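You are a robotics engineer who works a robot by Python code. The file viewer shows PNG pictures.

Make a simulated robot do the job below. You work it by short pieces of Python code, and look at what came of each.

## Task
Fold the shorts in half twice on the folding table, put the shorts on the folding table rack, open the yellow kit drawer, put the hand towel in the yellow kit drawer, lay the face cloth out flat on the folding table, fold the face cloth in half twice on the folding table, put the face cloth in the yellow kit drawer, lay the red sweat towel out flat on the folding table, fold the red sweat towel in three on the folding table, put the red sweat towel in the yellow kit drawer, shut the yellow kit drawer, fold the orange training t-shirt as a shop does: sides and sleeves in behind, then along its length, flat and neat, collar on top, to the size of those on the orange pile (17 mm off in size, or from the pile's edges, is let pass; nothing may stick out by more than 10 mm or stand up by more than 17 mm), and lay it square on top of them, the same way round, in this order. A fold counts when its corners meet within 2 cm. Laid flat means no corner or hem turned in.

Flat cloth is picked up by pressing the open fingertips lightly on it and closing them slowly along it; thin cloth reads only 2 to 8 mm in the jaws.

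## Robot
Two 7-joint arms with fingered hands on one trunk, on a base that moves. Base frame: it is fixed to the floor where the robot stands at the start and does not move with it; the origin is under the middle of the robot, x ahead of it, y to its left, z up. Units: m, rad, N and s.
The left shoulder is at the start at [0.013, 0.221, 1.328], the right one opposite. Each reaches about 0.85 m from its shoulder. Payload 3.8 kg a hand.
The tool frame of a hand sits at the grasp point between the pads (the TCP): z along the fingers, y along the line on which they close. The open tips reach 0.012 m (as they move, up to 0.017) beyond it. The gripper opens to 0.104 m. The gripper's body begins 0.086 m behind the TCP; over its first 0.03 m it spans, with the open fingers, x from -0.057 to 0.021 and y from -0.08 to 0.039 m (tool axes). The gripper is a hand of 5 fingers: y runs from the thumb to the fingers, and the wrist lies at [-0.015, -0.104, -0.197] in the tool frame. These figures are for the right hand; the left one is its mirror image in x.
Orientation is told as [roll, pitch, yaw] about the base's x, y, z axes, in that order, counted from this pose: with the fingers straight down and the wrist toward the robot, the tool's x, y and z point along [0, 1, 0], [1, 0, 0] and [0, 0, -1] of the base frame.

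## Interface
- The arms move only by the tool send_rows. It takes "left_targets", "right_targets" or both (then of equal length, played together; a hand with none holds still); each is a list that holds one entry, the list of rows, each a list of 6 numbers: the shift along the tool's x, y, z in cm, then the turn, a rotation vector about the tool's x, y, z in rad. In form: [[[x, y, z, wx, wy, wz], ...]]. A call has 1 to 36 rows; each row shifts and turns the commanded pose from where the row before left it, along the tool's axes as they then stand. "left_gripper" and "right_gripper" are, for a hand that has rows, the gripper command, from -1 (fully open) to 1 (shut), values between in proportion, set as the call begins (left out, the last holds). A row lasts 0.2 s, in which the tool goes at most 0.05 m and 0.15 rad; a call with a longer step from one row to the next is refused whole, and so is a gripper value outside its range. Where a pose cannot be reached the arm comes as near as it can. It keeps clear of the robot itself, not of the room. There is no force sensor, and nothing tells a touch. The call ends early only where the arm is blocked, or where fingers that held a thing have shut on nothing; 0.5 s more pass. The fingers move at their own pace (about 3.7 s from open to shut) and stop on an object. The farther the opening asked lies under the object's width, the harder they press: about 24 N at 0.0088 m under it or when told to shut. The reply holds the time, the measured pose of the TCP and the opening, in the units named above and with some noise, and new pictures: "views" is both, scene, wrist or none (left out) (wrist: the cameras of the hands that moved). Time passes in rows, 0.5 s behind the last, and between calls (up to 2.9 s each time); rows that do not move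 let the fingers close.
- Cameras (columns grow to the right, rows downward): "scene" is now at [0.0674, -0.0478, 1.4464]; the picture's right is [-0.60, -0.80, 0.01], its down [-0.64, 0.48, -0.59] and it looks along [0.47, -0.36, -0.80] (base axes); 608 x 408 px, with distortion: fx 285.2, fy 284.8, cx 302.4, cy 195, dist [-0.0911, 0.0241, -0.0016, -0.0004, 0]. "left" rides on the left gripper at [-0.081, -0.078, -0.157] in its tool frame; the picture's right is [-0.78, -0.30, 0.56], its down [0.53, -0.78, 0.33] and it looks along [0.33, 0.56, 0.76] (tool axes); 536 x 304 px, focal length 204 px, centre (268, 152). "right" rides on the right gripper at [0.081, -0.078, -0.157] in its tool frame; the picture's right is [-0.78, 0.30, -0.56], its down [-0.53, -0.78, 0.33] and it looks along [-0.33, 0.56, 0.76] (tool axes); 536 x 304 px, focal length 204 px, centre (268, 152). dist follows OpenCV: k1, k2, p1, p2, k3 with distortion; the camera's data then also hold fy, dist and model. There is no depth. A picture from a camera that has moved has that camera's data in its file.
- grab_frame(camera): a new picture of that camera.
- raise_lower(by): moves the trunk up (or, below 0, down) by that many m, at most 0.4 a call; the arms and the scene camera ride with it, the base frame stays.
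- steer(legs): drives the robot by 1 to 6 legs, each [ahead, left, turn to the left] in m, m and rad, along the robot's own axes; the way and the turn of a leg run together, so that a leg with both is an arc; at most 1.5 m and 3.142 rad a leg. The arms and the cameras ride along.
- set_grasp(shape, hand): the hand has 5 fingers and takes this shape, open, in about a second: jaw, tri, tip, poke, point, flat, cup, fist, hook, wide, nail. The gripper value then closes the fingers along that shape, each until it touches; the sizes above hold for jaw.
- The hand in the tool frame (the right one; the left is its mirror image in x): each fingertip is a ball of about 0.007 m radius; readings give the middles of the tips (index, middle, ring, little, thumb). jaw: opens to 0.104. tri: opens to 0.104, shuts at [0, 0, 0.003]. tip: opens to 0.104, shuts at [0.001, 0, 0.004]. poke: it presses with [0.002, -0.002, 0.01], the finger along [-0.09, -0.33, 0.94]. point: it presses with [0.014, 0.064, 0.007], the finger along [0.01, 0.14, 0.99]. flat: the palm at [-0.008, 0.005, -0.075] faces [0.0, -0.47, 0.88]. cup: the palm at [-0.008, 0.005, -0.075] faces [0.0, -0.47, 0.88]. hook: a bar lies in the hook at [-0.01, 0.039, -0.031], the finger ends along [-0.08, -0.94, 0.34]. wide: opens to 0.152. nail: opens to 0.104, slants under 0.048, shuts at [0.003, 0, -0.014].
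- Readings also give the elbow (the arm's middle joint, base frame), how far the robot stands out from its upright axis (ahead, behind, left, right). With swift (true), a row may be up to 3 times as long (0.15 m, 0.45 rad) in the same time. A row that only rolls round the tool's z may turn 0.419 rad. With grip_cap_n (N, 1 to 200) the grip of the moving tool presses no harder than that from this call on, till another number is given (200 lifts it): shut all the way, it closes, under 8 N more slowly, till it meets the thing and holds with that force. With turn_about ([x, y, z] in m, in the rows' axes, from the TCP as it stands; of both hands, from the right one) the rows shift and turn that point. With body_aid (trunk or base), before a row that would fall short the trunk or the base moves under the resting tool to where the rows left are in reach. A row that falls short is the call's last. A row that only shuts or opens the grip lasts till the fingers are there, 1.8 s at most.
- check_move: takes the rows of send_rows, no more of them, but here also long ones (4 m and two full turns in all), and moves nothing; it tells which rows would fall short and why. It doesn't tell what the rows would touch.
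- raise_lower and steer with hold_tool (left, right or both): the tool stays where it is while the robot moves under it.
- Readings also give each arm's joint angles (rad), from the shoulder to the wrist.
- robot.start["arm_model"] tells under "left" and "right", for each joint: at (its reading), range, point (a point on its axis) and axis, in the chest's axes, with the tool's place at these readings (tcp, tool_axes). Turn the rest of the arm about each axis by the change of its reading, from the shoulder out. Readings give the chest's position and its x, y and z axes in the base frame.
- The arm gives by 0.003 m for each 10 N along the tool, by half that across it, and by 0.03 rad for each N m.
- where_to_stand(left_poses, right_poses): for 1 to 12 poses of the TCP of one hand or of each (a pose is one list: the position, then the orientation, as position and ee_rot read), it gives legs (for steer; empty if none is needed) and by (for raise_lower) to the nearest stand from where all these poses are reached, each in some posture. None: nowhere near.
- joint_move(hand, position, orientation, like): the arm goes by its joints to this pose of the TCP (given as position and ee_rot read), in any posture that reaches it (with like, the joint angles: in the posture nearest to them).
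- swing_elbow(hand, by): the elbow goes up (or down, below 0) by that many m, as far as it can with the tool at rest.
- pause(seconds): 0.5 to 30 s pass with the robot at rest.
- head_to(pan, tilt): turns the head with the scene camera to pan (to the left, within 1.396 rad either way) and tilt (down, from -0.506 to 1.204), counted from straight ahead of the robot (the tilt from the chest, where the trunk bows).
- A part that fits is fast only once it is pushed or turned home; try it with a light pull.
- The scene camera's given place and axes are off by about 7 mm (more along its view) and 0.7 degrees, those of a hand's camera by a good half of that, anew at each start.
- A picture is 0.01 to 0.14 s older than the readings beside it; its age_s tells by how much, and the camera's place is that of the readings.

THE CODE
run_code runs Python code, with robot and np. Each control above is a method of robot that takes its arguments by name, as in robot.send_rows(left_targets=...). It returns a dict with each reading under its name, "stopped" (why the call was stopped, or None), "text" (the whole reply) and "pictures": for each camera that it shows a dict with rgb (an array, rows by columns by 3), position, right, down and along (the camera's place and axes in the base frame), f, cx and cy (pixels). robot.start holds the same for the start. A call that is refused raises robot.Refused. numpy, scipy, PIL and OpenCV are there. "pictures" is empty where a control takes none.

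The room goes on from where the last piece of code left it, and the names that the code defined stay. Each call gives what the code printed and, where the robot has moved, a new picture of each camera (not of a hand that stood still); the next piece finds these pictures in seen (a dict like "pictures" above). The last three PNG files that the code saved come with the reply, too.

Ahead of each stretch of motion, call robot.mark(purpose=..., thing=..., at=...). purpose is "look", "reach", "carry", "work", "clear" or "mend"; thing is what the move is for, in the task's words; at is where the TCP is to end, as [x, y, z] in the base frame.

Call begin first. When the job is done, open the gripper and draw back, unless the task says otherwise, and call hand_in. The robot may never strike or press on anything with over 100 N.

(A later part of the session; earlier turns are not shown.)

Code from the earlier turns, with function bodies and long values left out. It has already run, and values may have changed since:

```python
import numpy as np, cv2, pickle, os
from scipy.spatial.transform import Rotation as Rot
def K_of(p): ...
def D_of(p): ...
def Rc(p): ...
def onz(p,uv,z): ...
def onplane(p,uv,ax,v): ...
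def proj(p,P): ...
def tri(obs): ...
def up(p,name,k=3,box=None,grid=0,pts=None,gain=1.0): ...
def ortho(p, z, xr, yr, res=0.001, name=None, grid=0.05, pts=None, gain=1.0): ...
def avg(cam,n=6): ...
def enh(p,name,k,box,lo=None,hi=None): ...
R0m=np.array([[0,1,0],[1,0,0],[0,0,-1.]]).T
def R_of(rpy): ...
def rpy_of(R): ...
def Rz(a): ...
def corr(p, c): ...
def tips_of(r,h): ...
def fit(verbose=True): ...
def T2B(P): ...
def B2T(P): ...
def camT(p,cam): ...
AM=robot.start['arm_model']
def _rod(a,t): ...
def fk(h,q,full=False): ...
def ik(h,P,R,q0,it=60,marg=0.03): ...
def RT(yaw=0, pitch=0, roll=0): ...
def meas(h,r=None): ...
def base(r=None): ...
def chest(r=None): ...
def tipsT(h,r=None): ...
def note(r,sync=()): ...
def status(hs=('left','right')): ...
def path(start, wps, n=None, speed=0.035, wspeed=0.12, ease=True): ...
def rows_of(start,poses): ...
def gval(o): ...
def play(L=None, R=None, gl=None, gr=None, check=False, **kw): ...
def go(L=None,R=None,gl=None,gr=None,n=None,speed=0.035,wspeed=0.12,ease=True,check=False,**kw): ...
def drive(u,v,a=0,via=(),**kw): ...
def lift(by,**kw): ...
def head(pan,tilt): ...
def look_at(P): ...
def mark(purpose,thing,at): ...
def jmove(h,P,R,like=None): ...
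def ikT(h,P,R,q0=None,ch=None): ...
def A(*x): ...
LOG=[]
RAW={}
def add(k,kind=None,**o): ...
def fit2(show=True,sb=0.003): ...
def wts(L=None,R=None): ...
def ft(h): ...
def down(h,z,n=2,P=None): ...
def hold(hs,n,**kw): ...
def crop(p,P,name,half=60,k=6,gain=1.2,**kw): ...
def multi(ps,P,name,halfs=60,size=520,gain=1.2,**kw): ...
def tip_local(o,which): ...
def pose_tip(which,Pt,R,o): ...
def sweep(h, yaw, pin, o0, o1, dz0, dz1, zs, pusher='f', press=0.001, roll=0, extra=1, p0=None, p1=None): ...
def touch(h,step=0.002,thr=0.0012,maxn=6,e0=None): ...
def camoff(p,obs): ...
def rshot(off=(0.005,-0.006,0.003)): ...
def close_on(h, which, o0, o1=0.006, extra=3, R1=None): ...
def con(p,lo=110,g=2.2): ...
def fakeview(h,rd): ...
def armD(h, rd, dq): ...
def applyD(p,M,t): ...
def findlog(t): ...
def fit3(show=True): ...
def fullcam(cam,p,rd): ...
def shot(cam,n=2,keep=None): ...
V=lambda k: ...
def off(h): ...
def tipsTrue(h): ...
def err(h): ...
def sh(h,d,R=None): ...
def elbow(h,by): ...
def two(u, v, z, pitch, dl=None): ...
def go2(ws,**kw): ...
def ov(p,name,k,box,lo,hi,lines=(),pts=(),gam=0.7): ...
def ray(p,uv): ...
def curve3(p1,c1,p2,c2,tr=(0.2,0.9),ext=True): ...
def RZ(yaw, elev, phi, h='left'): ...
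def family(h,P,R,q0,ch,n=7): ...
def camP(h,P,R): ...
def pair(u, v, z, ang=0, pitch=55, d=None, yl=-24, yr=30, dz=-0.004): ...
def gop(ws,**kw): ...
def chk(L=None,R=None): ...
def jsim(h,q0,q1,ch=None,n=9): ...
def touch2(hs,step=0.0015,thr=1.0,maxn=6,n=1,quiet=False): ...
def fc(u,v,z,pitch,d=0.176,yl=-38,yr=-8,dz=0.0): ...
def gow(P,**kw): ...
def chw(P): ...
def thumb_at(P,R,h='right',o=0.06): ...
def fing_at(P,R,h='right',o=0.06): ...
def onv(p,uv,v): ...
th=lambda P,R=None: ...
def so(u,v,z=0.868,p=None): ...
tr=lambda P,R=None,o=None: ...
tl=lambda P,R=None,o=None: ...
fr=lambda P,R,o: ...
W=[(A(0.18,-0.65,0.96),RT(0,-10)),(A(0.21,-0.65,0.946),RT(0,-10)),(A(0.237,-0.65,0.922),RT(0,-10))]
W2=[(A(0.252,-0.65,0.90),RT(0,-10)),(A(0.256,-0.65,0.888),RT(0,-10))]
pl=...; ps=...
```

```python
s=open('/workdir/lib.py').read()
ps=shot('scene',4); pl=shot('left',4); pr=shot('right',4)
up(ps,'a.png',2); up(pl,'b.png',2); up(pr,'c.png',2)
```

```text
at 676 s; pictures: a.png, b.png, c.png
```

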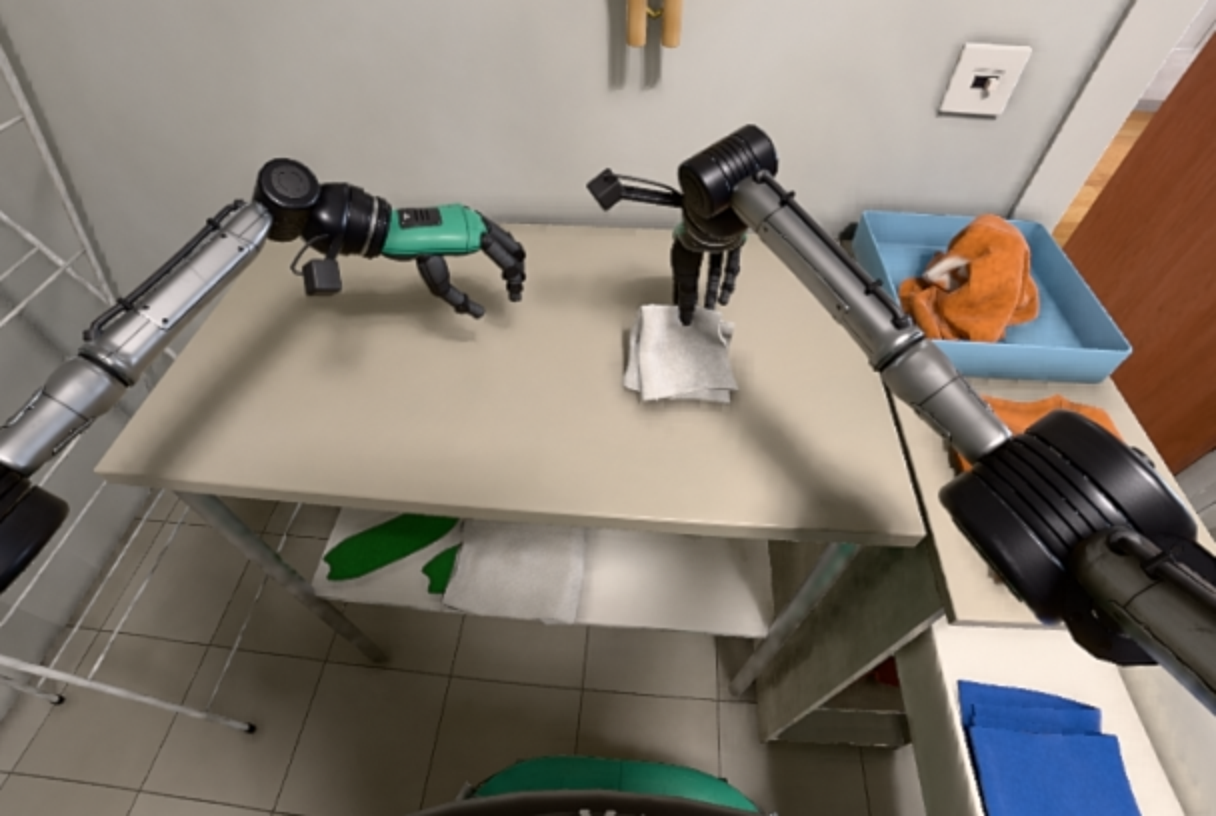

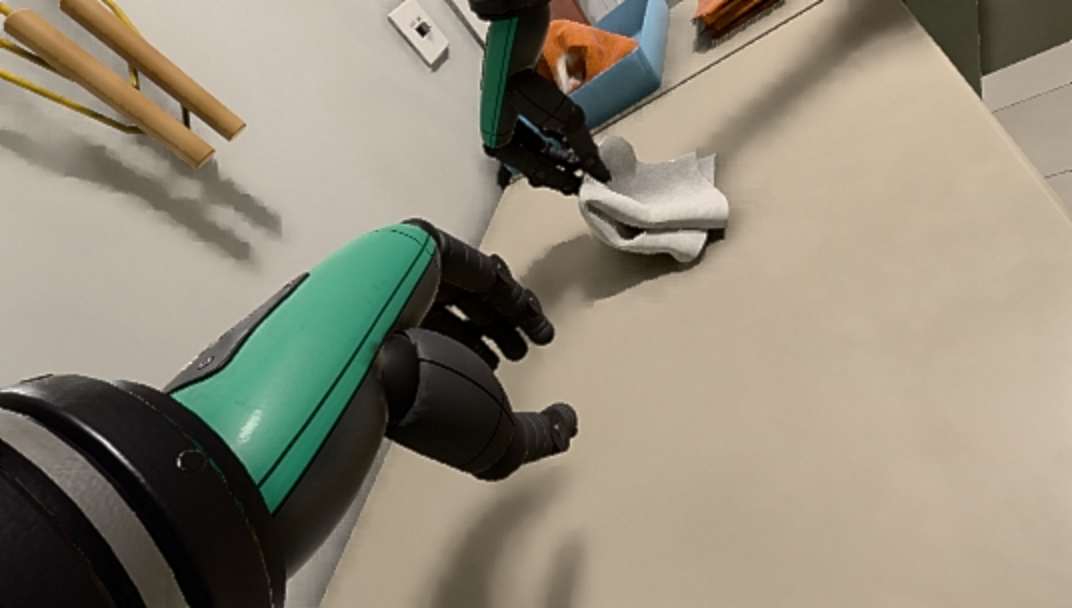

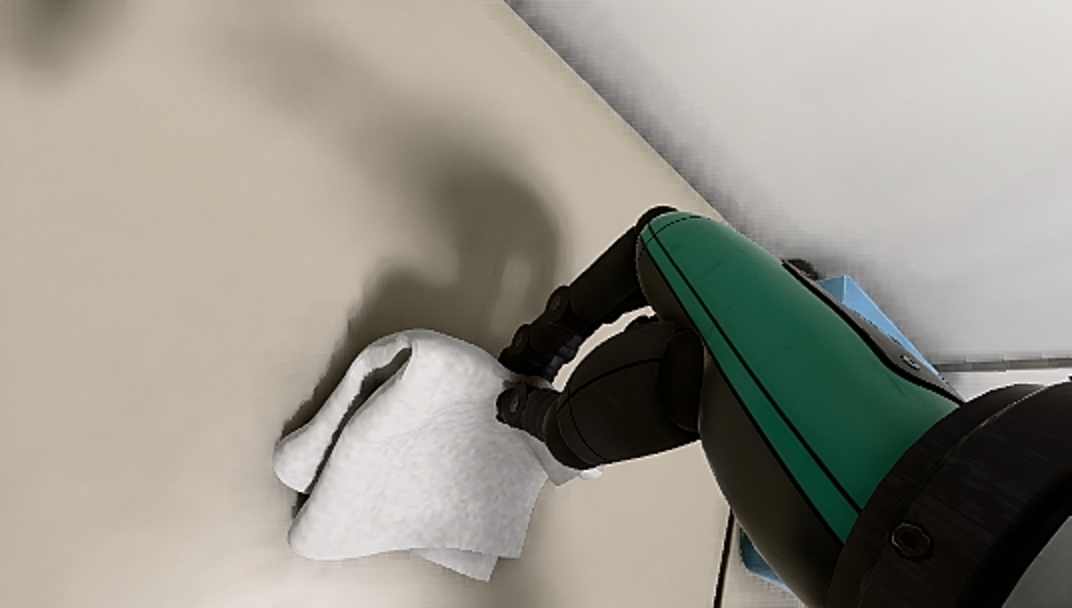

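```python
mark('work','face cloth',W2[-1][0])
go(R=W2,speed=0.015)
status(['right'])
ps=shot('scene',4); pl=shot('left',4); pr=shot('right',4)
ortho(ps,0.872,(0.08,0.32),(-0.77,-0.53),0.0003,'a.png',0.02)
up(pl,'b.png',6,(270,50,400,150),10); up(pr,'c.png',5,(110,130,330,304),10)
```

```text
t 677.1 base [-0.3756 -0.6131  0.0035] chest [-0.3892 -0.6126  1.2428] trunk [-0.314, 0.142] out [0.69, 0.39, 0.48, 0.35]
  right [ 0.2559 -0.6495  0.888 ] err [-0.0743  0.5054  0.    ] mm [-0.002  0.001 -0.001] open 0.0 q [1.011, 0.054, -0.789, 0.939, 0.389, -1.286, 0.6] elb [-0.0982 -0.8282  1.089 ]
at 677 s; pictures: scene, right, a.png, b.png, c.png
```

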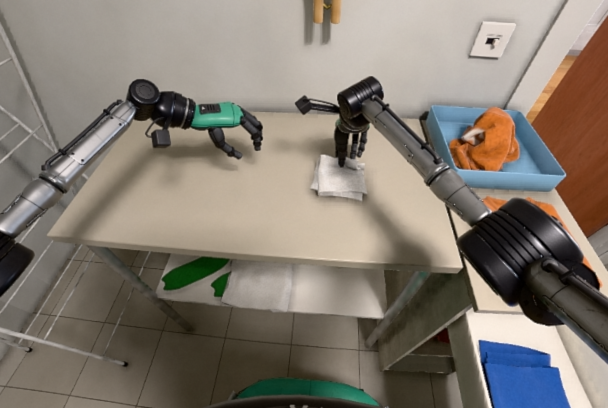

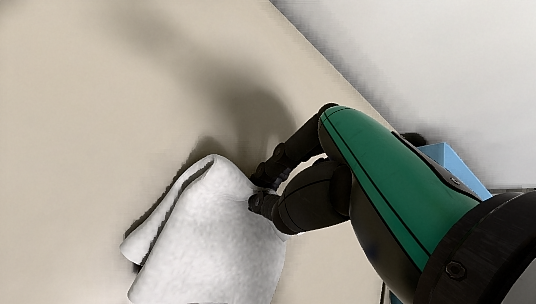

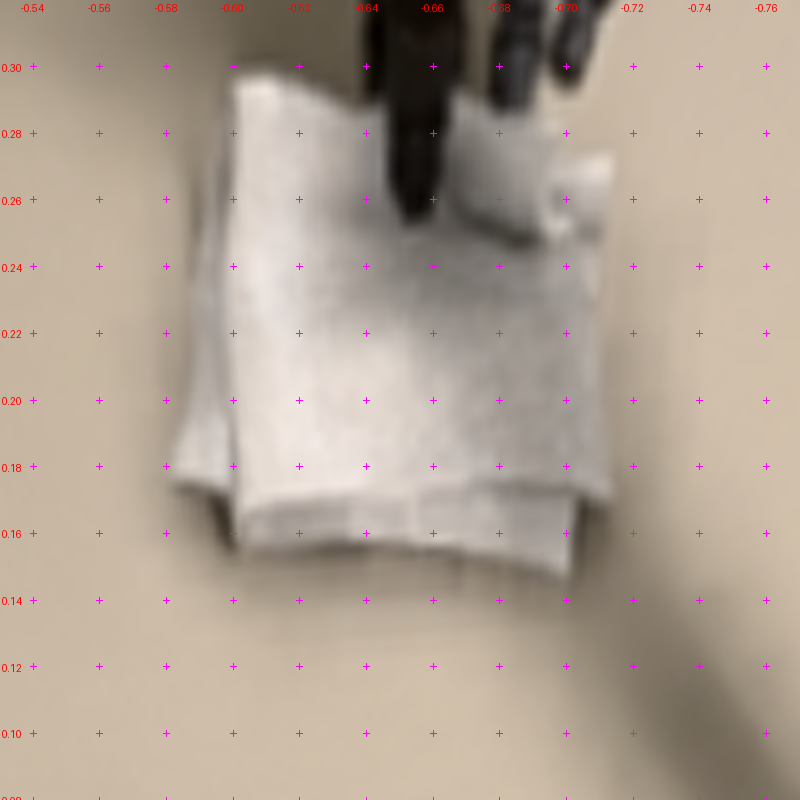

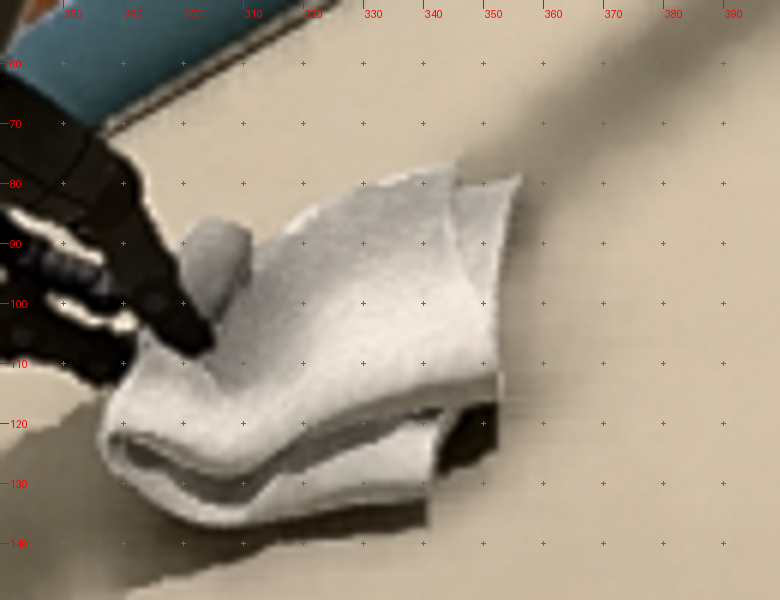

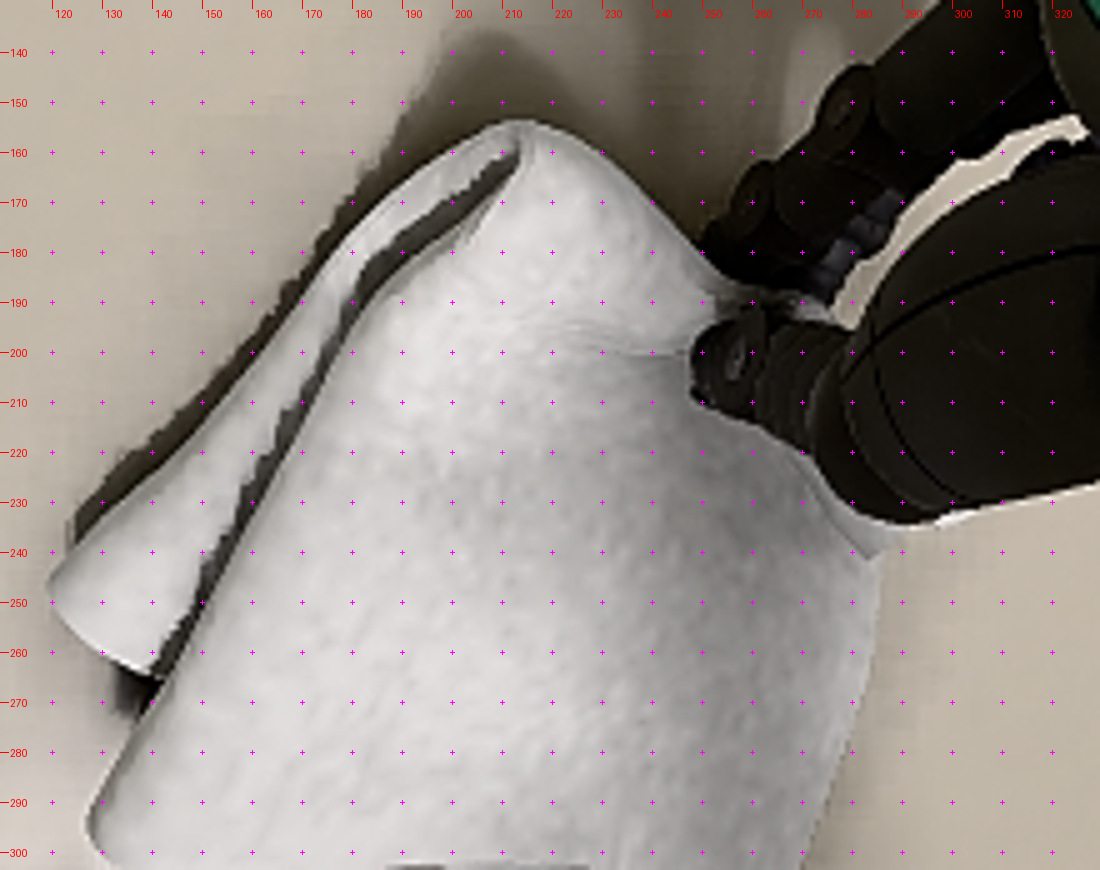

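```python
print(list(RAW.keys())[-25:])
up(ps,'a.png',10,(300,145,380,210),5)
up(pl,'b.png',10,(280,70,365,145),5)
for nm,o in dict(top=[(ps,so(0.171,-0.714,0.872)),(pl,(345,76.5))],second=[(ps,so(0.148,-0.701,0.872)),(pl,(356,78.5))],
   uptube=[(ps,so(0.160,-0.601,0.872)),(pl,(352.5,114)),(pr,(128,295))],lowtube=[(ps,so(0.176,-0.583,0.872)),(pl,(340.5,133)),(pr,(119,247))]).items():
    print(nm,tri(o))
```

```text
['s2', 'R2', 'L2', 's0', 's1', 'R0', 'L0', 's3', 'L3', 'R3', 'R4', 'L4', 's4', 'R5', 'cab1', 'cab1R', 'cab1L', 'dr1', 'fc0']
top (array([ 0.1719, -0.7142,  0.8709]), [array([-0.,  0.]), array([-0., -0.])])
second (array([ 0.1543, -0.7025,  0.8644]), [array([ 0., -0.]), array([ 0.1, -0. ])])
uptube (array([ 0.1556, -0.6005,  0.8762]), [array([-0.3,  0.2]), array([ 0.4, -1.1]), array([ 0.7, -2.7])])
lowtube (array([ 0.1778, -0.5805,  0.867 ]), [array([-1. ,  0.8]), array([ 0. , -1.8]), array([ 2.9, -3.1])])
at 677 s; pictures: a.png, b.png
```

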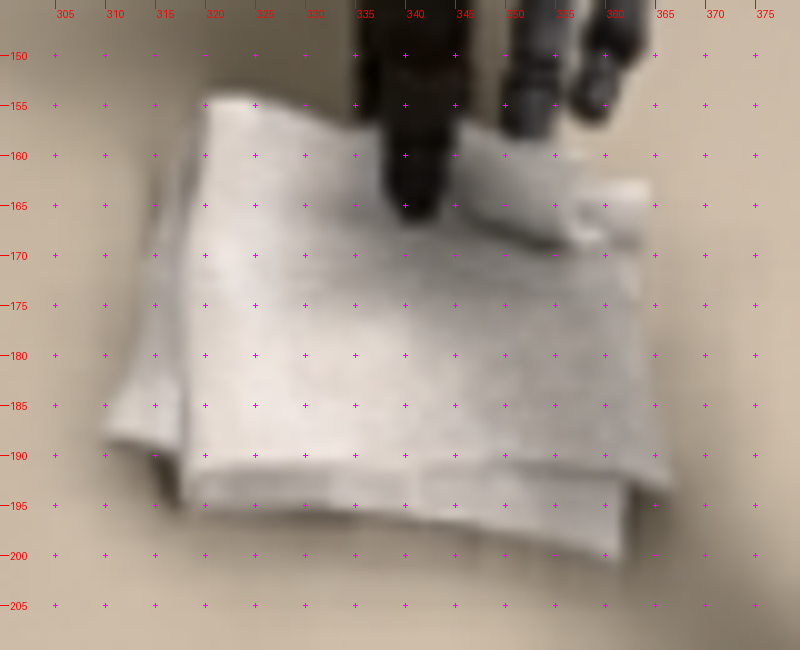

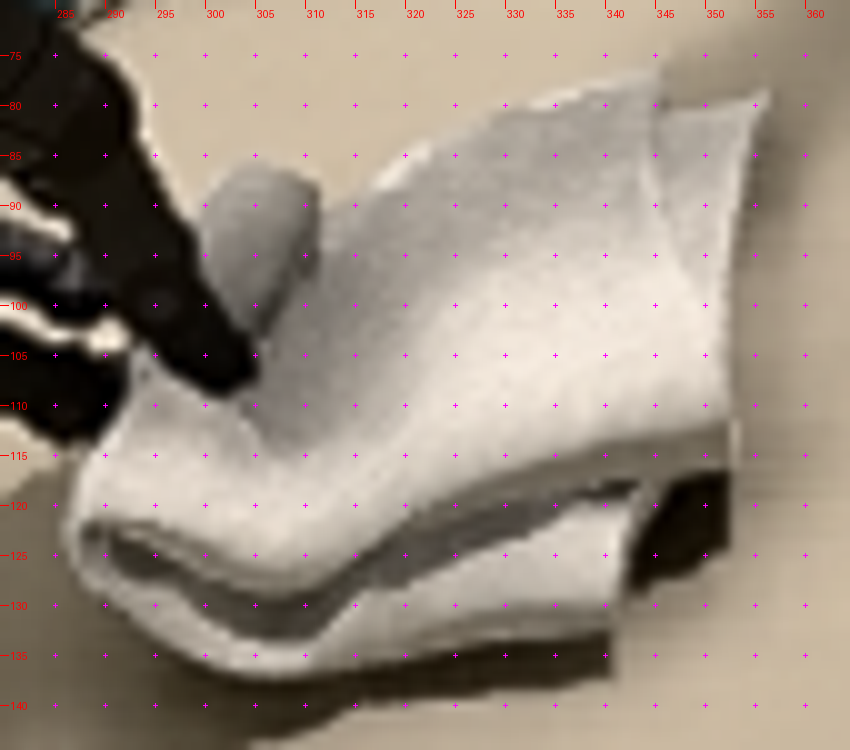

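```python
def ypr(R):
    M=R@R0m.T; e=Rot.from_matrix(M).as_euler('ZYX',degrees=True); return np.round([e[0],-e[1],e[2]])
last=None
for rd in LOG:
    if rd['clock']<470: continue
    s='%.0f '%rd['clock']
    for h in('left','right'):
        P,R=meas(h,rd); s+=' | %s %s %s o%.3f'%(h[0],np.round(P,3),ypr(R),rd[h+'_opening'])
    print(s)
```

```text
095
547  | l [ 0.13 -0.3   0.95] [-35.  12.  -0.] o0.059 | r [ 0.166 -0.433  0.899] [ 90. -17.  -0.] o0.023
549  | l [ 0.13 -0.3   0.95] [-35.  12.  -0.] o0.059 | r [ 0.166 -0.472  0.95 ] [90. -6. -0.] o0.013
553  | l [ 0.248 -0.425  0.888] [-70.  48.  -0.] o0.027 | r [ 0.16  -0.655  0.95 ] [80. 12.  0.] o0.049
555  | l [ 0.171 -0.444  0.904] [-69.  48.  -1.] o0.027 | r [ 0.16  -0.654  0.95 ] [80. 12.  0.] o0.049
557  | l [ 0.198 -0.444  0.921] [-69.  48.  -1.] o0.027 | r [ 0.16  -0.654  0.95 ] [80. 12.  0.] o0.049
559  | l [ 0.143 -0.402  0.892] [-69.  48.  -1.] o0.027 | r [ 0.16  -0.655  0.95 ] [80. 12.  0.] o0.049
561  | l [ 0.141 -0.419  0.888] [-78.  48.  -0.] o0.027 | r [ 0.16  -0.655  0.95 ] [80. 12.  0.] o0.049
562  | l [ 0.148 -0.446  0.906] [-78.  48.  -0.] o0.029 | r [ 0.16  -0.655  0.95 ] [80. 12.  0.] o0.049
564  | l [ 0.146 -0.444  0.919] [-78.  48.  -0.] o0.029 | r [ 0.16  -0.655  0.95 ] [80. 12.  0.] o0.049
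565  | l [ 0.144 -0.418  0.888] [-78.  48.  -0.] o0.029 | r [ 0.16  -0.655  0.95 ] [80. 12.  0.] o0.049
567  | l [ 0.15  -0.45   0.906] [-78.  48.  -0.] o0.028 | r [ 0.16  -0.655  0.95 ] [80. 12.  0.] o0.049
570  | l [ 0.15  -0.445  0.907] [-78.  48.  -0.] o0.000 | r [ 0.16  -0.655  0.95 ] [80. 12.  0.] o0.049
571  | l [ 0.151 -0.449  0.923] [-78.  48.  -0.] o0.000 | r [ 0.16  -0.655  0.95 ] [80. 12.  0.] o0.049
572  | l [ 0.151 -0.455  0.937] [-77.  56.  -1.] o0.016 | r [ 0.16  -0.655  0.95 ] [80. 12.  0.] o0.049
575  | l [ 0.154 -0.494  0.894] [-95.   2.  -0.] o0.040 | r [ 0.09  -0.77   0.971] [35. 35. -0.] o0.030
576  | l [ 0.154 -0.494  0.891] [-95.   2.  -0.] o0.040 | r [ 0.09  -0.77   0.971] [35. 35. -0.] o0.030
576  | l [ 0.154 -0.495  0.89 ] [-95.   2.  -0.] o0.040 | r [ 0.09  -0.77   0.971] [35. 35. -0.] o0.030
577  | l [ 0.154 -0.494  0.888] [-95.   2.  -0.] o0.040 | r [ 0.09  -0.77   0.971] [35. 35. -0.] o0.030
577  | l [ 0.154 -0.494  0.886] [-95.   2.  -0.] o0.040 | r [ 0.09  -0.77   0.971] [35. 35. -0.] o0.030
581  | l [ 0.057 -0.586  0.887] [-20.   2.  -1.] o0.034 | r [ 0.09 -0.77  0.97] [35. 35. -0.] o0.030
582  | l [ 0.052 -0.586  0.887] [-17.   2.   0.] o0.034 | r [ 0.09 -0.77  0.97] [35. 35. -0.] o0.030
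584  | l [ 0.061 -0.441  0.941] [-60.  20.  -0.] o0.041 | r [ 0.09 -0.77  0.97] [35. 35. -0.] o0.030
590  | l [ 0.059 -0.441  0.941] [-59.  20.  -0.] o0.041 | r [ 0.088 -0.77   0.971] [35. 35.  0.] o0.030
591  | l [ 0.059 -0.441  0.94 ] [-59.  20.  -0.] o0.041 | r [ 0.089 -0.77   0.97 ] [35. 35.  0.] o0.030
595  | l [ 0.059 -0.441  0.94 ] [-59.  20.  -0.] o0.041 | r [-0.006 -0.595  0.86 ] [10. 58. -0.] o0.030
597  | l [ 0.059 -0.441  0.94 ] [-59.  20.  -0.] o0.041 | r [-0.075 -0.7    0.884] [20. 58. -0.] o0.059
599  | l [ 0.009 -0.609  0.885] [-80.  14.  -0.] o0.024 | r [-0.075 -0.7    0.885] [20. 58. -0.] o0.059
600  | l [ 0.007 -0.61   0.883] [-80.  14.  -0.] o0.024 | r [-0.075 -0.7    0.885] [20. 58. -0.] o0.059
600  | l [ 0.007 -0.61   0.881] [-80.  14.  -0.] o0.025 | r [-0.075 -0.7    0.885] [20. 58. -0.] o0.059
601  | l [ 0.007 -0.61   0.88 ] [-80.  14.   0.] o0.025 | r [-0.075 -0.7    0.885] [20. 58. -0.] o0.059
601  | l [ 0.007 -0.61   0.88 ] [-80.  14.   0.] o0.023 | r [-0.075 -0.7    0.885] [20. 58. -0.] o0.059
602  | l [ 0.007 -0.61   0.878] [-80.  14.   0.] o0.009 | r [-0.075 -0.7    0.885] [20. 58. -0.] o0.059
604  | l [ 0.042 -0.585  0.918] [-75.   8.  -0.] o0.011 | r [-0.075 -0.7    0.885] [20. 58. -0.] o0.059
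606  | l [ 0.007 -0.611  0.887] [-80.  10.   0.] o0.012 | r [-0.075 -0.7    0.885] [20. 58. -0.] o0.059
607  | l [ 0.008 -0.611  0.893] [-80.  10.   0.] o0.028 | r [-0.075 -0.7    0.885] [20. 58. -0.] o0.059
608  | l [ 0.066 -0.639  0.915] [-80.  28.  -0.] o0.028 | r [-0.075 -0.7    0.885] [20. 58. -0.] o0.059
610  | l [ 0.063 -0.64   0.899] [-80.  28.   0.] o0.028 | r [ 0.007 -0.584  0.892] [10. 66. -0.] o0.021
611  | l [ 0.064 -0.639  0.898] [-80.  28.   0.] o0.028 | r [ 0.008 -0.584  0.89 ] [10. 66. -0.] o0.021
611  | l [ 0.064 -0.639  0.896] [-80.  28.   0.] o0.028 | r [ 0.007 -0.583  0.889] [10. 66. -0.] o0.021
612  | l [ 0.063 -0.639  0.895] [-80.  28.   0.] o0.028 | r [ 0.007 -0.583  0.887] [10. 66. -0.] o0.019
613  | l [ 0.063 -0.639  0.894] [-80.  28.   0.] o0.028 | r [ 0.007 -0.584  0.886] [10. 66. -0.] o0.021
613  | l [ 0.063 -0.639  0.892] [-80.  28.   0.] o0.029 | r [ 0.007 -0.584  0.884] [10. 66. -0.] o0.022
614  | l [ 0.063 -0.639  0.891] [-80.  28.   0.] o0.029 | r [ 0.006 -0.583  0.884] [10. 66. -0.] o0.022
615  | l [ 0.062 -0.639  0.892] [-80.  28.   0.] o0.030 | r [ 0.006 -0.583  0.883] [10. 66. -0.] o0.020
616  | l [ 0.062 -0.639  0.891] [-80.  28.  -0.] o0.030 | r [ 0.006 -0.603  0.884] [10. 66.  0.] o0.021
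618  | l [ 0.063 -0.639  0.891] [-80.  28.   0.] o0.031 | r [-0.042 -0.635  0.893] [10. 66. -0.] o0.021
620  | l [ 0.07 -0.41  0.95] [-62.  20.   0.] o0.029 | r [-0.03  -0.592  0.871] [ 8. 62.  0.] o0.042
622  | l [ 0.07 -0.41  0.95] [-62.  20.  -0.] o0.029 | r [ 0.005 -0.596  0.901] [ 8. 62.  0.] o0.042
626  | l [ 0.07 -0.41  0.95] [-62.  20.  -0.] o0.029 | r [ 0.007 -0.595  0.893] [ 8. 62.  0.] o0.000
627  | l [ 0.07 -0.41  0.95] [-62.  20.  -0.] o0.029 | r [ 0.018 -0.59   0.918] [ 8. 62.  0.] o0.000
629  | l [ 0.029 -0.37   0.96 ] [-62.  20.   0.] o0.029 | r [ 0.105 -0.565  0.972] [20. 36. -0.] o0.000
632  | l [ 0.162 -0.348  0.961] [-62.  20.   0.] o0.029 | r [ 0.103 -0.566  0.972] [20. 36. -0.] o0.000
635  | l [ 0.163 -0.348  0.96 ] [-62.  20.   0.] o0.029 | r [ 0.197 -0.532  0.885] [20. -5.  0.] o0.000
636  | l [ 0.163 -0.348  0.96 ] [-62.  20.   0.] o0.029 | r [ 0.199 -0.53   0.898] [20. -0.  0.] o0.040
637  | l [ 0.163 -0.348  0.96 ] [-62.  20.   0.] o0.029 | r [ 0.17  -0.539  0.945] [19. 12.  0.] o0.070
639  | l [ 0.04  -0.359  0.961] [-62.  20.   0.] o0.029 | r [ 0.049 -0.55   0.946] [20. 12.  0.] o0.070
641  | l [ 0.071 -0.39   0.96 ] [-62.  20.  -0.] o0.029 | r [ 0.008 -0.58   0.854] [15. 40. -0.] o0.071
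642  | l [ 0.071 -0.389  0.959] [-62.  20.  -0.] o0.029 | r [ 0.008 -0.58   0.852] [15. 40. -0.] o0.071
642  | l [ 0.071 -0.39   0.959] [-62.  20.  -0.] o0.029 | r [ 0.008 -0.58   0.85 ] [15. 40. -0.] o0.071
644  | l [ 0.071 -0.39   0.96 ] [-62.  20.  -0.] o0.029 | r [-0.023 -0.589  0.851] [15. 40. -0.] o0.071
645  | l [ 0.071 -0.389  0.96 ] [-62.  20.  -0.] o0.029 | r [ 0.007 -0.58   0.845] [15. 40. -0.] o0.071
646  | l [ 0.071 -0.39   0.96 ] [-62.  20.  -0.] o0.029 | r [-0.024 -0.589  0.846] [15. 40. -0.] o0.071
649  | l [ 0.071 -0.39   0.96 ] [-62.  20.  -0.] o0.029 | r [-0.008 -0.589  0.866] [17. 72. -0.] o0.031
651  | l [ 0.071 -0.39   0.96 ] [-62.  20.  -0.] o0.029 | r [-0.01  -0.589  0.876] [17. 72. -0.] o0.000
652  | l [ 0.071 -0.39   0.959] [-62.  20.  -0.] o0.029 | r [-0.011 -0.59   0.879] [17. 72. -0.] o0.030
656  | l [ 0.071 -0.39   0.959] [-62.  20.  -0.] o0.029 | r [ 0.051 -0.572  0.94 ] [17.  4.  0.] o0.044
657  | l [ 0.071 -0.39   0.96 ] [-62.  20.  -0.] o0.029 | r [ 0.062 -0.565  0.876] [15.  2.  0.] o0.044
658  | l [ 0.071 -0.39   0.96 ] [-62.  20.  -0.] o0.029 | r [ 0.062 -0.565  0.875] [15.  2.  0.] o0.046
658  | l [ 0.071 -0.39   0.96 ] [-62.  20.  -0.] o0.029 | r [ 0.061 -0.565  0.874] [15.  2.  0.] o0.046
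659  | l [ 0.071 -0.39   0.96 ] [-62.  20.  -0.] o0.029 | r [ 0.062 -0.564  0.873] [15.  2.  0.] o0.046
663  | l [ 0.071 -0.39   0.96 ] [-62.  20.  -0.] o0.029 | r [ 0.062 -0.565  0.874] [15.  2.  0.] o0.000
664  | l [ 0.071 -0.389  0.96 ] [-62.  20.  -0.] o0.029 | r [ 0.062 -0.575  0.985] [12. -0.  0.] o0.000
669  | l [ 0.092 -0.44   0.959] [-66.  20.  -0.] o0.029 | r [ 0.116 -0.651  0.934] [ 0. -6. -0.] o0.000
670  | l [ 0.092 -0.44   0.959] [-66.  20.  -0.] o0.029 | r [ 0.147 -0.649  0.963] [  0. -10.  -0.] o0.000
673  | l [ 0.092 -0.44   0.958] [-66.  20.  -0.] o0.029 | r [ 0.147 -0.65   0.963] [ -0. -10.  -0.] o0.000
676  | l [ 0.2   -0.44   0.961] [-66.  20.  -0.] o0.029 | r [ 0.236 -0.65   0.922] [ -0. -10.  -0.] o0.000
677  | l [ 0.201 -0.44   0.961] [-66.  20.  -0.] o0.029 | r [ 0.256 -0.649  0.888] [ -0. -10.  -0.] o0.000
at 677 s; pictures: none, as the robot has not moved
```

```python
for rd in LOG:
    if not(455<=rd['clock']<548): continue
    s='%.0f '%rd['clock']
    for h in('left','right'):
        P,R=meas(h,rd); s+='|%s %s %s o%.3f'%(h[0],np.round(P,3),ypr(R),rd[h+'_opening'])
    print(s.replace('  ',' '))
```

```text
455 |l [ 0.124 -0.359 0.877] [-38.  1. -0.] o0.000|r [ 0.122 -0.536 0.872] [-8. 1. -0.] o0.000
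456 |l [ 0.124 -0.359 0.877] [-38.  1. -0.] o0.000|r [ 0.123 -0.536 0.871] [-8. 1. -0.] o0.000
457 |l [ 0.124 -0.359 0.877] [-38.  1. -0.] o0.000|r [ 0.123 -0.536 0.871] [-8. 1. -0.] o0.000
457 |l [ 0.124 -0.359 0.877] [-38.  1. -0.] o0.000|r [ 0.123 -0.536 0.871] [-8. 1. -0.] o0.000
461 |l [ 0.123 -0.358 0.875] [-38.  1. -0.] o0.045|r [ 0.123 -0.537 0.87 ] [-8. 1. -0.] o0.022
463 |l [ 0.171 -0.3  0.944] [-25.  6.  0.] o0.045|r [ 0.17 -0.6  0.944] [10. 6. -0.] o0.045
466 |l [ 0.171 -0.3  0.944] [-25.  6.  0.] o0.045|r [ 0.235 -0.52  0.872] [-4. 1. -0.] o0.045
466 |l [ 0.171 -0.3  0.944] [-25.  6.  0.] o0.045|r [ 0.236 -0.52  0.87 ] [-4. 1. -0.] o0.045
466 |l [ 0.171 -0.3  0.944] [-25.  6.  0.] o0.045|r [ 0.236 -0.52  0.87 ] [-4. 1. -0.] o0.045
468 |l [ 0.17 -0.3  0.944] [-25.  6.  0.] o0.045|r [ 0.276 -0.591 0.87 ] [ 3. 1. -0.] o0.045
470 |l [ 0.221 -0.33  0.989] [-18.  4.  0.] o0.023|r [ 0.251 -0.56  0.99 ] [14. 4. 0.] o0.021
471 |l [ 0.221 -0.33  0.915] [-18.  4. -0.] o0.023|r [ 0.251 -0.56  0.916] [14. 4. 0.] o0.021
473 |l [ 0.231 -0.397 0.914] [-18.  4. -0.] o0.023|r [ 0.26 -0.628 0.915] [14. 4. 0.] o0.021
474 |l [ 0.231 -0.397 0.914] [-18.  4. -0.] o0.023|r [ 0.26 -0.628 0.914] [14. 4. 0.] o0.021
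476 |l [ 0.315 -0.436 0.876] [-16.  2. -0.] o0.023|r [ 0.304 -0.622 0.871] [11. 1. -0.] o0.021
476 |l [ 0.315 -0.436 0.876] [-16.  2. -0.] o0.024|r [ 0.304 -0.622 0.87 ] [11. 1. 0.] o0.021
477 |l [ 0.315 -0.435 0.875] [-16.  2. -0.] o0.024|r [ 0.304 -0.622 0.87 ] [11. 1. -0.] o0.026
480 |l [ 0.314 -0.436 0.876] [-16.  2. -0.] o0.000|r [ 0.304 -0.622 0.87 ] [11. 1. 0.] o0.000
481 |l [ 0.307 -0.435 0.901] [-16.  6.  0.] o0.000|r [ 0.297 -0.622 0.896] [11. 6. -0.] o0.000
489 |l [ 0.307 -0.435 0.9 ] [-16.  6.  0.] o0.000|r [ 0.303 -0.622 0.892] [11. 2. 0.] o0.036
490 |l [ 0.307 -0.435 0.9 ] [-16.  6.  0.] o0.000|r [ 0.303 -0.623 0.871] [11. 2. 0.] o0.036
490 |l [ 0.307 -0.435 0.901] [-16.  6.  0.] o0.000|r [ 0.303 -0.623 0.87 ] [11. 2. 0.] o0.036
491 |l [ 0.307 -0.435 0.901] [-16.  6.  0.] o0.000|r [ 0.303 -0.622 0.869] [11. 2. 0.] o0.037
494 |l [ 0.307 -0.435 0.901] [-16.  6.  0.] o0.000|r [ 0.303 -0.622 0.868] [11. 2. 0.] o0.009
495 |l [ 0.307 -0.435 0.9 ] [-16.  6.  0.] o0.000|r [ 0.297 -0.622 0.894] [11. 6. 0.] o0.007
503 |l [ 0.195 -0.436 0.908] [-16. 28.  0.] o0.000|r [ 0.21 -0.624 0.899] [11. 28. -0.] o0.006
513 |l [ 0.167 -0.436 0.884] [-16. 14.  0.] o0.000|r [ 0.183 -0.623 0.88 ] [11. 20. 0.] o0.006
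514 |l [ 0.16 -0.434 0.886] [-16. 12. -0.] o0.000|r [ 0.174 -0.625 0.881] [11. 16. 0.] o0.006
516 |l [ 0.161 -0.434 0.893] [-16.  4.  0.] o0.059|r [ 0.174 -0.625 0.89 ] [11. 4. -0.] o0.061
517 |l [ 0.118 -0.41  0.94 ] [-16.  6.  0.] o0.059|r [ 0.135 -0.66  0.94 ] [25. 6. -0.] o0.061
520 |l [ 0.13 -0.3  0.95] [-35. 12. -0.] o0.059|r [ 0.17 -0.605 0.878] [88. 2. 0.] o0.046
521 |l [ 0.13 -0.3  0.95] [-35. 12. -0.] o0.059|r [ 0.17 -0.605 0.876] [88. 2. 0.] o0.046
521 |l [ 0.13 -0.3  0.95] [-35. 12. -0.] o0.059|r [ 0.17 -0.605 0.876] [88. 2. 0.] o0.046
522 |l [ 0.129 -0.3  0.95 ] [-35. 12. -0.] o0.059|r [ 0.17 -0.604 0.875] [88. 2. 0.] o0.045
526 |l [ 0.129 -0.3  0.95 ] [-35. 12. -0.] o0.059|r [ 0.17 -0.597 0.874] [88. 2. 0.] o0.000
527 |l [ 0.13 -0.3  0.95] [-35. 12. -0.] o0.059|r [ 0.17 -0.586 0.906] [88. -0. 0.] o0.000
530 |l [ 0.13 -0.3  0.95] [-35. 12. -0.] o0.059|r [ 0.172 -0.493 0.916] [88. -8. -0.] o0.000
530 |l [ 0.13 -0.3  0.95] [-35. 12. -0.] o0.059|r [ 0.172 -0.483 0.9 ] [88. -8. 0.] o0.000
532 |l [ 0.13 -0.3  0.95] [-35. 12. -0.] o0.059|r [ 0.171 -0.445 0.904] [88. -5. 0.] o0.059
533 |l [ 0.13 -0.3  0.95] [-35. 12. -0.] o0.059|r [ 0.171 -0.4  0.925] [88. -5. 0.] o0.059
535 |l [ 0.13 -0.3  0.95] [-35. 12. -0.] o0.059|r [ 0.171 -0.48  0.909] [88. 35. -0.] o0.059
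537 |l [ 0.13 -0.3  0.95] [-35. 12. -0.] o0.059|r [ 0.171 -0.426 0.928] [88. 35. -0.] o0.059
540 |l [ 0.13 -0.3  0.95] [-35. 12. -0.] o0.059|r [ 0.166 -0.445 0.888] [ 90. -17. -0.] o0.095
541 |l [ 0.13 -0.3  0.95] [-35. 12. -0.] o0.059|r [ 0.166 -0.466 0.887] [ 90. -17. -0.] o0.095
543 |l [ 0.13 -0.3  0.95] [-35. 12. -0.] o0.059|r [ 0.166 -0.472 0.906] [ 90. -17. -0.] o0.095
547 |l [ 0.13 -0.3  0.95] [-35. 12. -0.] o0.059|r [ 0.166 -0.433 0.899] [ 90. -17. -0.] o0.023
at 677 s; pictures: none, as the robot has not moved
```

```python
W=[(A(0.225,-0.65,0.935),RT(0,-7)),(A(0.165,-0.65,0.98),RT(0,-3)),(A(0.09,-0.65,0.985),RT(0,0))]
print(proj(pl,A(0.09,-0.65,0.89)),proj(pl,A(0.09,-0.65,0.985)))
if chk(R=W):
    mark('mend','face cloth',W[-1][0])
    go(R=W,speed=0.025)
    hold(['right'],2)
    ps=shot('scene',4); pl=shot('left',4); pr=shot('right',4)
    up(ps,'a.png',6,(290,140,400,260),10); up(pl,'b.png',6,(300,0,440,130),10); up(pr,'c.png',4,(110,110,370,304),10)
```

```text
[396.9469  64.9875] [372.883   -2.9163]
every row is in reach
at 682 s; pictures: scene, right, a.png, b.png, c.png
```

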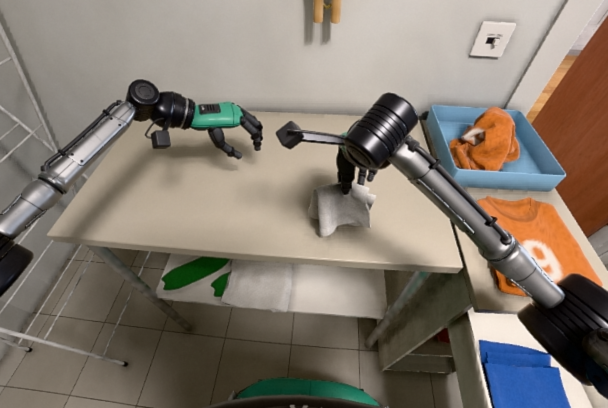

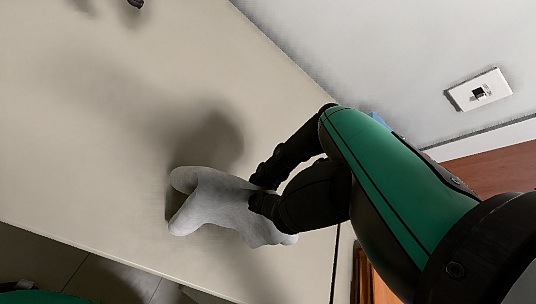

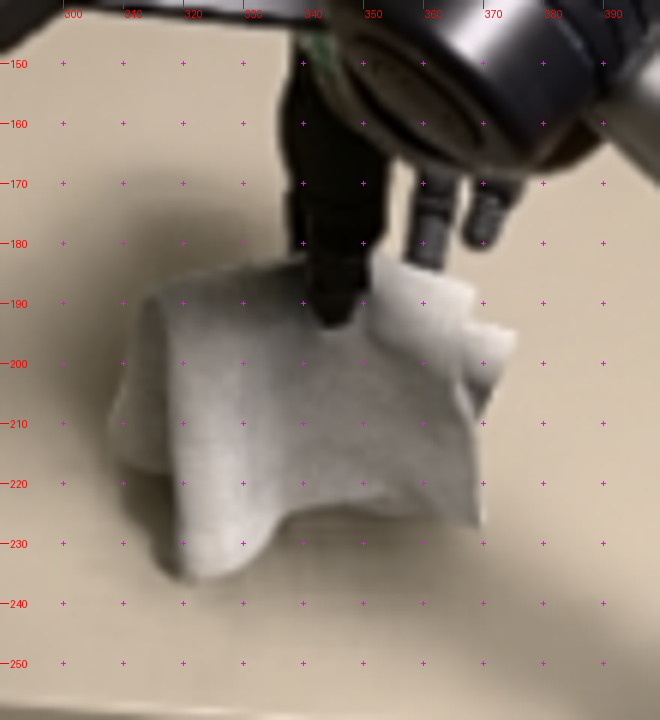

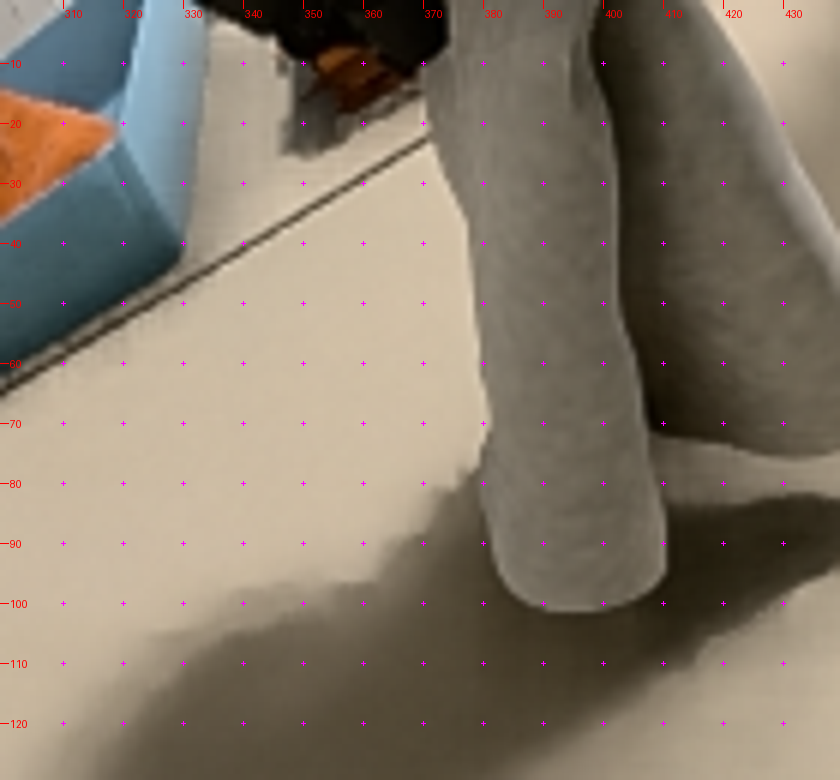

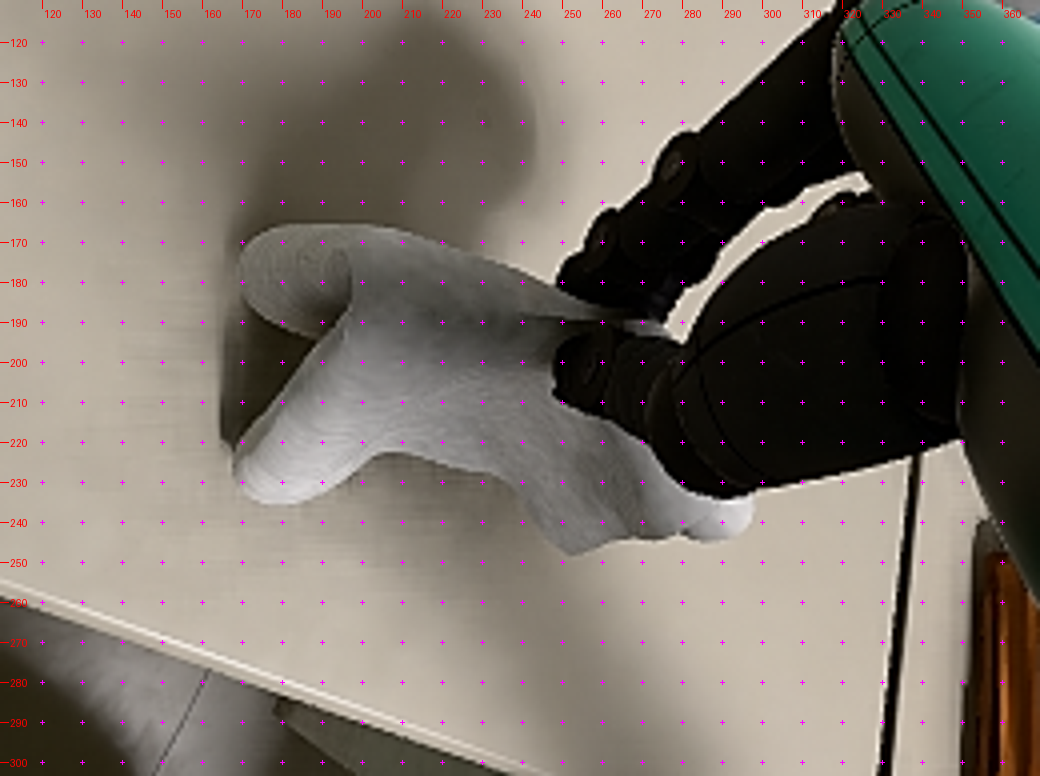

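```python
for nm,o in dict(neartube=[(ps,(322,236.5)),(pr,(170,231))],fartube=[(ps,(309,214)),(pr,(169,175)),(pl,(396,101))],
   nearhem=[(ps,(369.5,227)),(pr,(252,248))],nearmid=[(ps,(338,224.5)),(pr,(207,222))],inner=[(ps,(375,196)),(pr,(297,238))],ltop=[(ps,(315,189)),(pr,(196,180))]).items():
    print(nm,tri(o))
print(tipsTrue('right'),pl['position'])
up(pl,'a.png',2); up(ps,'b.png',10,(300,175,385,245),5,gain=1.3)
```

```text
neartube (array([ 0.0423, -0.6148,  0.8769]), [array([-0.1,  0. ]), array([0.2, 0. ])])
fartube (array([ 0.0963, -0.5837,  0.8814]), [array([-0.5, -1.1]), array([ 2.9, -0.3]), array([3.9, 0.7])])
nearhem (array([ 0.0588, -0.708 ,  0.8971]), [array([-0.1,  0.1]), array([ 0.2, -0. ])])
nearmid (array([ 0.0648, -0.6453,  0.8899]), [array([-0.4,  0.2]), array([0.7, 0. ])])
inner (array([ 0.0682, -0.7038,  0.9814]), [array([-0.2,  0.2]), array([ 0.5, -0.2])])
ltop (array([ 0.0656, -0.5959,  0.9942]), [array([-0.3,  0.1]), array([0.9, 0.1])])
[[ 0.0932 -0.6421  0.9823]
 [ 0.0956 -0.6574  0.9813]
 [ 0.0921 -0.6768  0.987 ]
 [ 0.0945 -0.693   0.9985]
 [ 0.0776 -0.6489  0.9824]] [ 0.0743 -0.3542  1.0789]
at 682 s; pictures: a.png, b.png
```

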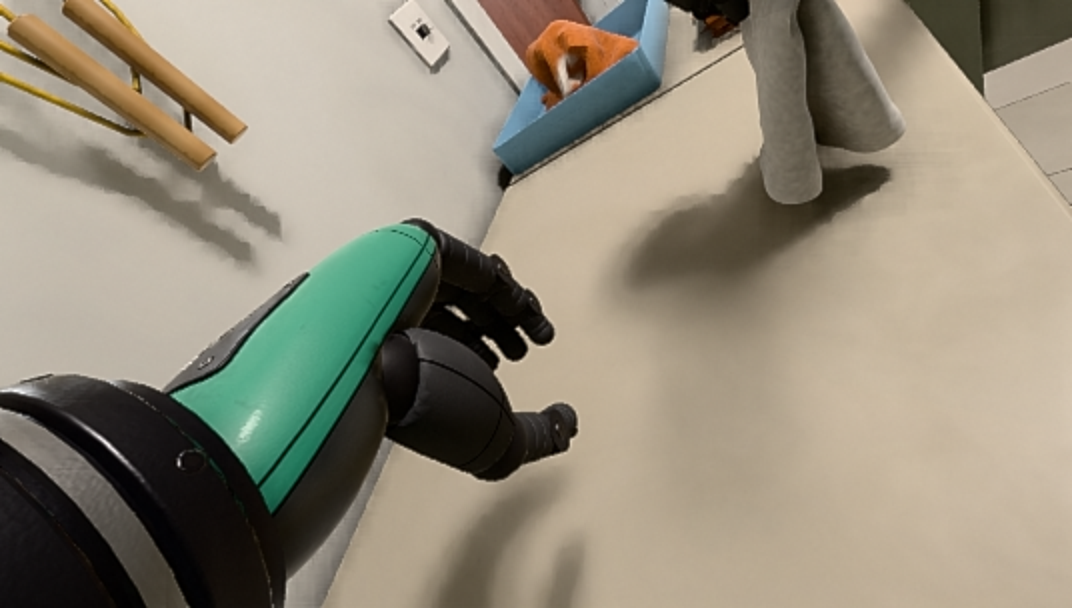

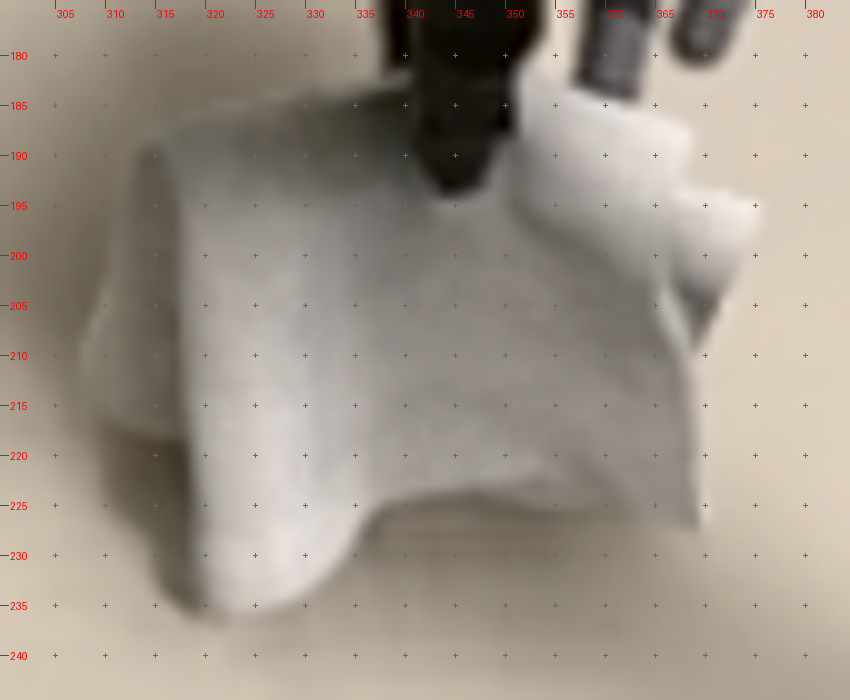

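```python
c,Rch=chest()
ch=(c+A(-0.105,0,0),Rch)
for h,P,R in [('right',A(-0.05,-0.47,0.985),RT(-20,-5)),('right',A(-0.04,-0.475,0.935),RT(-20,-8)),('right',A(0.092,-0.522,0.888),RT(-20,-10)),('right',A(0.092,-0.57,0.888),RT(-20,-10)),
              ('left',A(-0.008,-0.53,0.866),RT(-10,60)),('left',A(-0.008,-0.58,0.866),RT(-15,60)),('left',A(-0.008,-0.58,0.866),RT(-20,68)),('left',A(-0.06,-0.28,0.94),RT(-35,45))]:
    q,e=ikT(h,P,R,ch=ch); print(h,P,np.round(q,2),round(e,4))
print(np.round(AM['left']['range'],2)); print(np.round(AM['right']['range'],2))
```

```text
right [-0.05  -0.47   0.985] [ 0.7  -0.36 -0.89  1.49 -0.26 -1.98  1.15] 0.0
right [-0.04  -0.475  0.935] [ 0.8  -0.22 -1.01  1.42  0.02 -1.88  1.33] 0.0
right [ 0.092 -0.522  0.888] [ 1.01 -0.25 -0.87  0.83  0.13 -1.47  1.15] 0.0
right [ 0.092 -0.57   0.888] [ 0.93 -0.1  -0.85  1.05  0.15 -1.53  1.11] 0.0
left [-0.008 -0.53   0.866] [-0.25  0.21 -0.41  1.76  0.82  0.39 -0.75] 0.0
left [-0.008 -0.58   0.866] [-0.2   0.16 -0.47  1.72  0.72  0.35 -0.7 ] 0.0
left [-0.008 -0.58   0.866] [ 0.08  0.47 -0.86  1.59  1.02  0.73 -0.68] 0.0
left [-0.06 -0.28  0.94] [-0.61  0.85  0.38  1.9   2.48 -0.59 -1.66] 0.0
[[-1.15  2.97]
 [-0.4   2.57]
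 [-2.57  2.57]
 [ 0.03  2.51]
 [-2.86  2.86]
 [-2.01  2.01]
 [-3.    3.  ]]
[[-1.15  2.97]
 [-0.4   2.57]
 [-2.57  2.57]
 [ 0.03  2.51]
 [-2.86  2.86]
 [-2.01  2.01]
 [-3.    3.  ]]
at 682 s; pictures: none, as the robot has not moved
```

```python
mark('mend','face cloth',A(0.092,-0.59,0.888))
drive(-0.48,-0.613,0)
status()
WR=[(A(-0.045,-0.565,0.965),RT(-16,-4)),(A(-0.035,-0.555,0.932),RT(-20,-7)),(A(0.03,-0.57,0.915),RT(-20,-10)),(A(0.075,-0.585,0.897),RT(-20,-10)),(A(0.09,-0.59,0.888),RT(-20,-10))]
WL=[(A(0.04,-0.36,0.96),RT(-55,25)),(A(-0.01,-0.36,0.95),RT(-48,32)),(A(-0.04,-0.38,0.94),RT(-42,38)),(A(-0.05,-0.40,0.93),RT(-38,42)),(A(-0.055,-0.42,0.925),RT(-35,45))]
ok=chk(L=WL,R=WR)
for l,r in zip(WL,WR): print(np.round(camP('left',*l),3),np.round(camP('right',*r),3))
```

```text
t 683.7 base [-0.4843 -0.6142 -0.0035] chest [-0.4945 -0.6126  1.2428] trunk [-0.314, 0.143] out [0.64, 0.34, 0.48, 0.37]
  left [ 0.0951 -0.4416  0.9602] err [0. 0. 0.] mm [0. 0. 0.] open 0.0292 q [0.831, 0.744, -0.693, 1.333, 1.78, -1.051, -1.04] elb [-0.2796 -0.2084  1.0941]
  right [-0.0155 -0.6518  0.9842] err [0. 0. 0.] mm [0. 0. 0.] open 0.0 q [0.714, 0.368, -0.82, 2.026, 0.267, -1.754, 0.904] elb [-0.2689 -0.9191  1.0311]
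every row is in reach
[-0.105 -0.294  1.069] [-0.087 -0.469  1.127]
[-0.17  -0.303  1.042] [-0.062 -0.459  1.097]
[-0.212 -0.334  1.016] [ 0.011 -0.477  1.083]
[-0.228 -0.363  0.994] [ 0.056 -0.492  1.065]
[-0.238 -0.391  0.981] [ 0.071 -0.497  1.056]
at 684 s; pictures: scene, right, left
```

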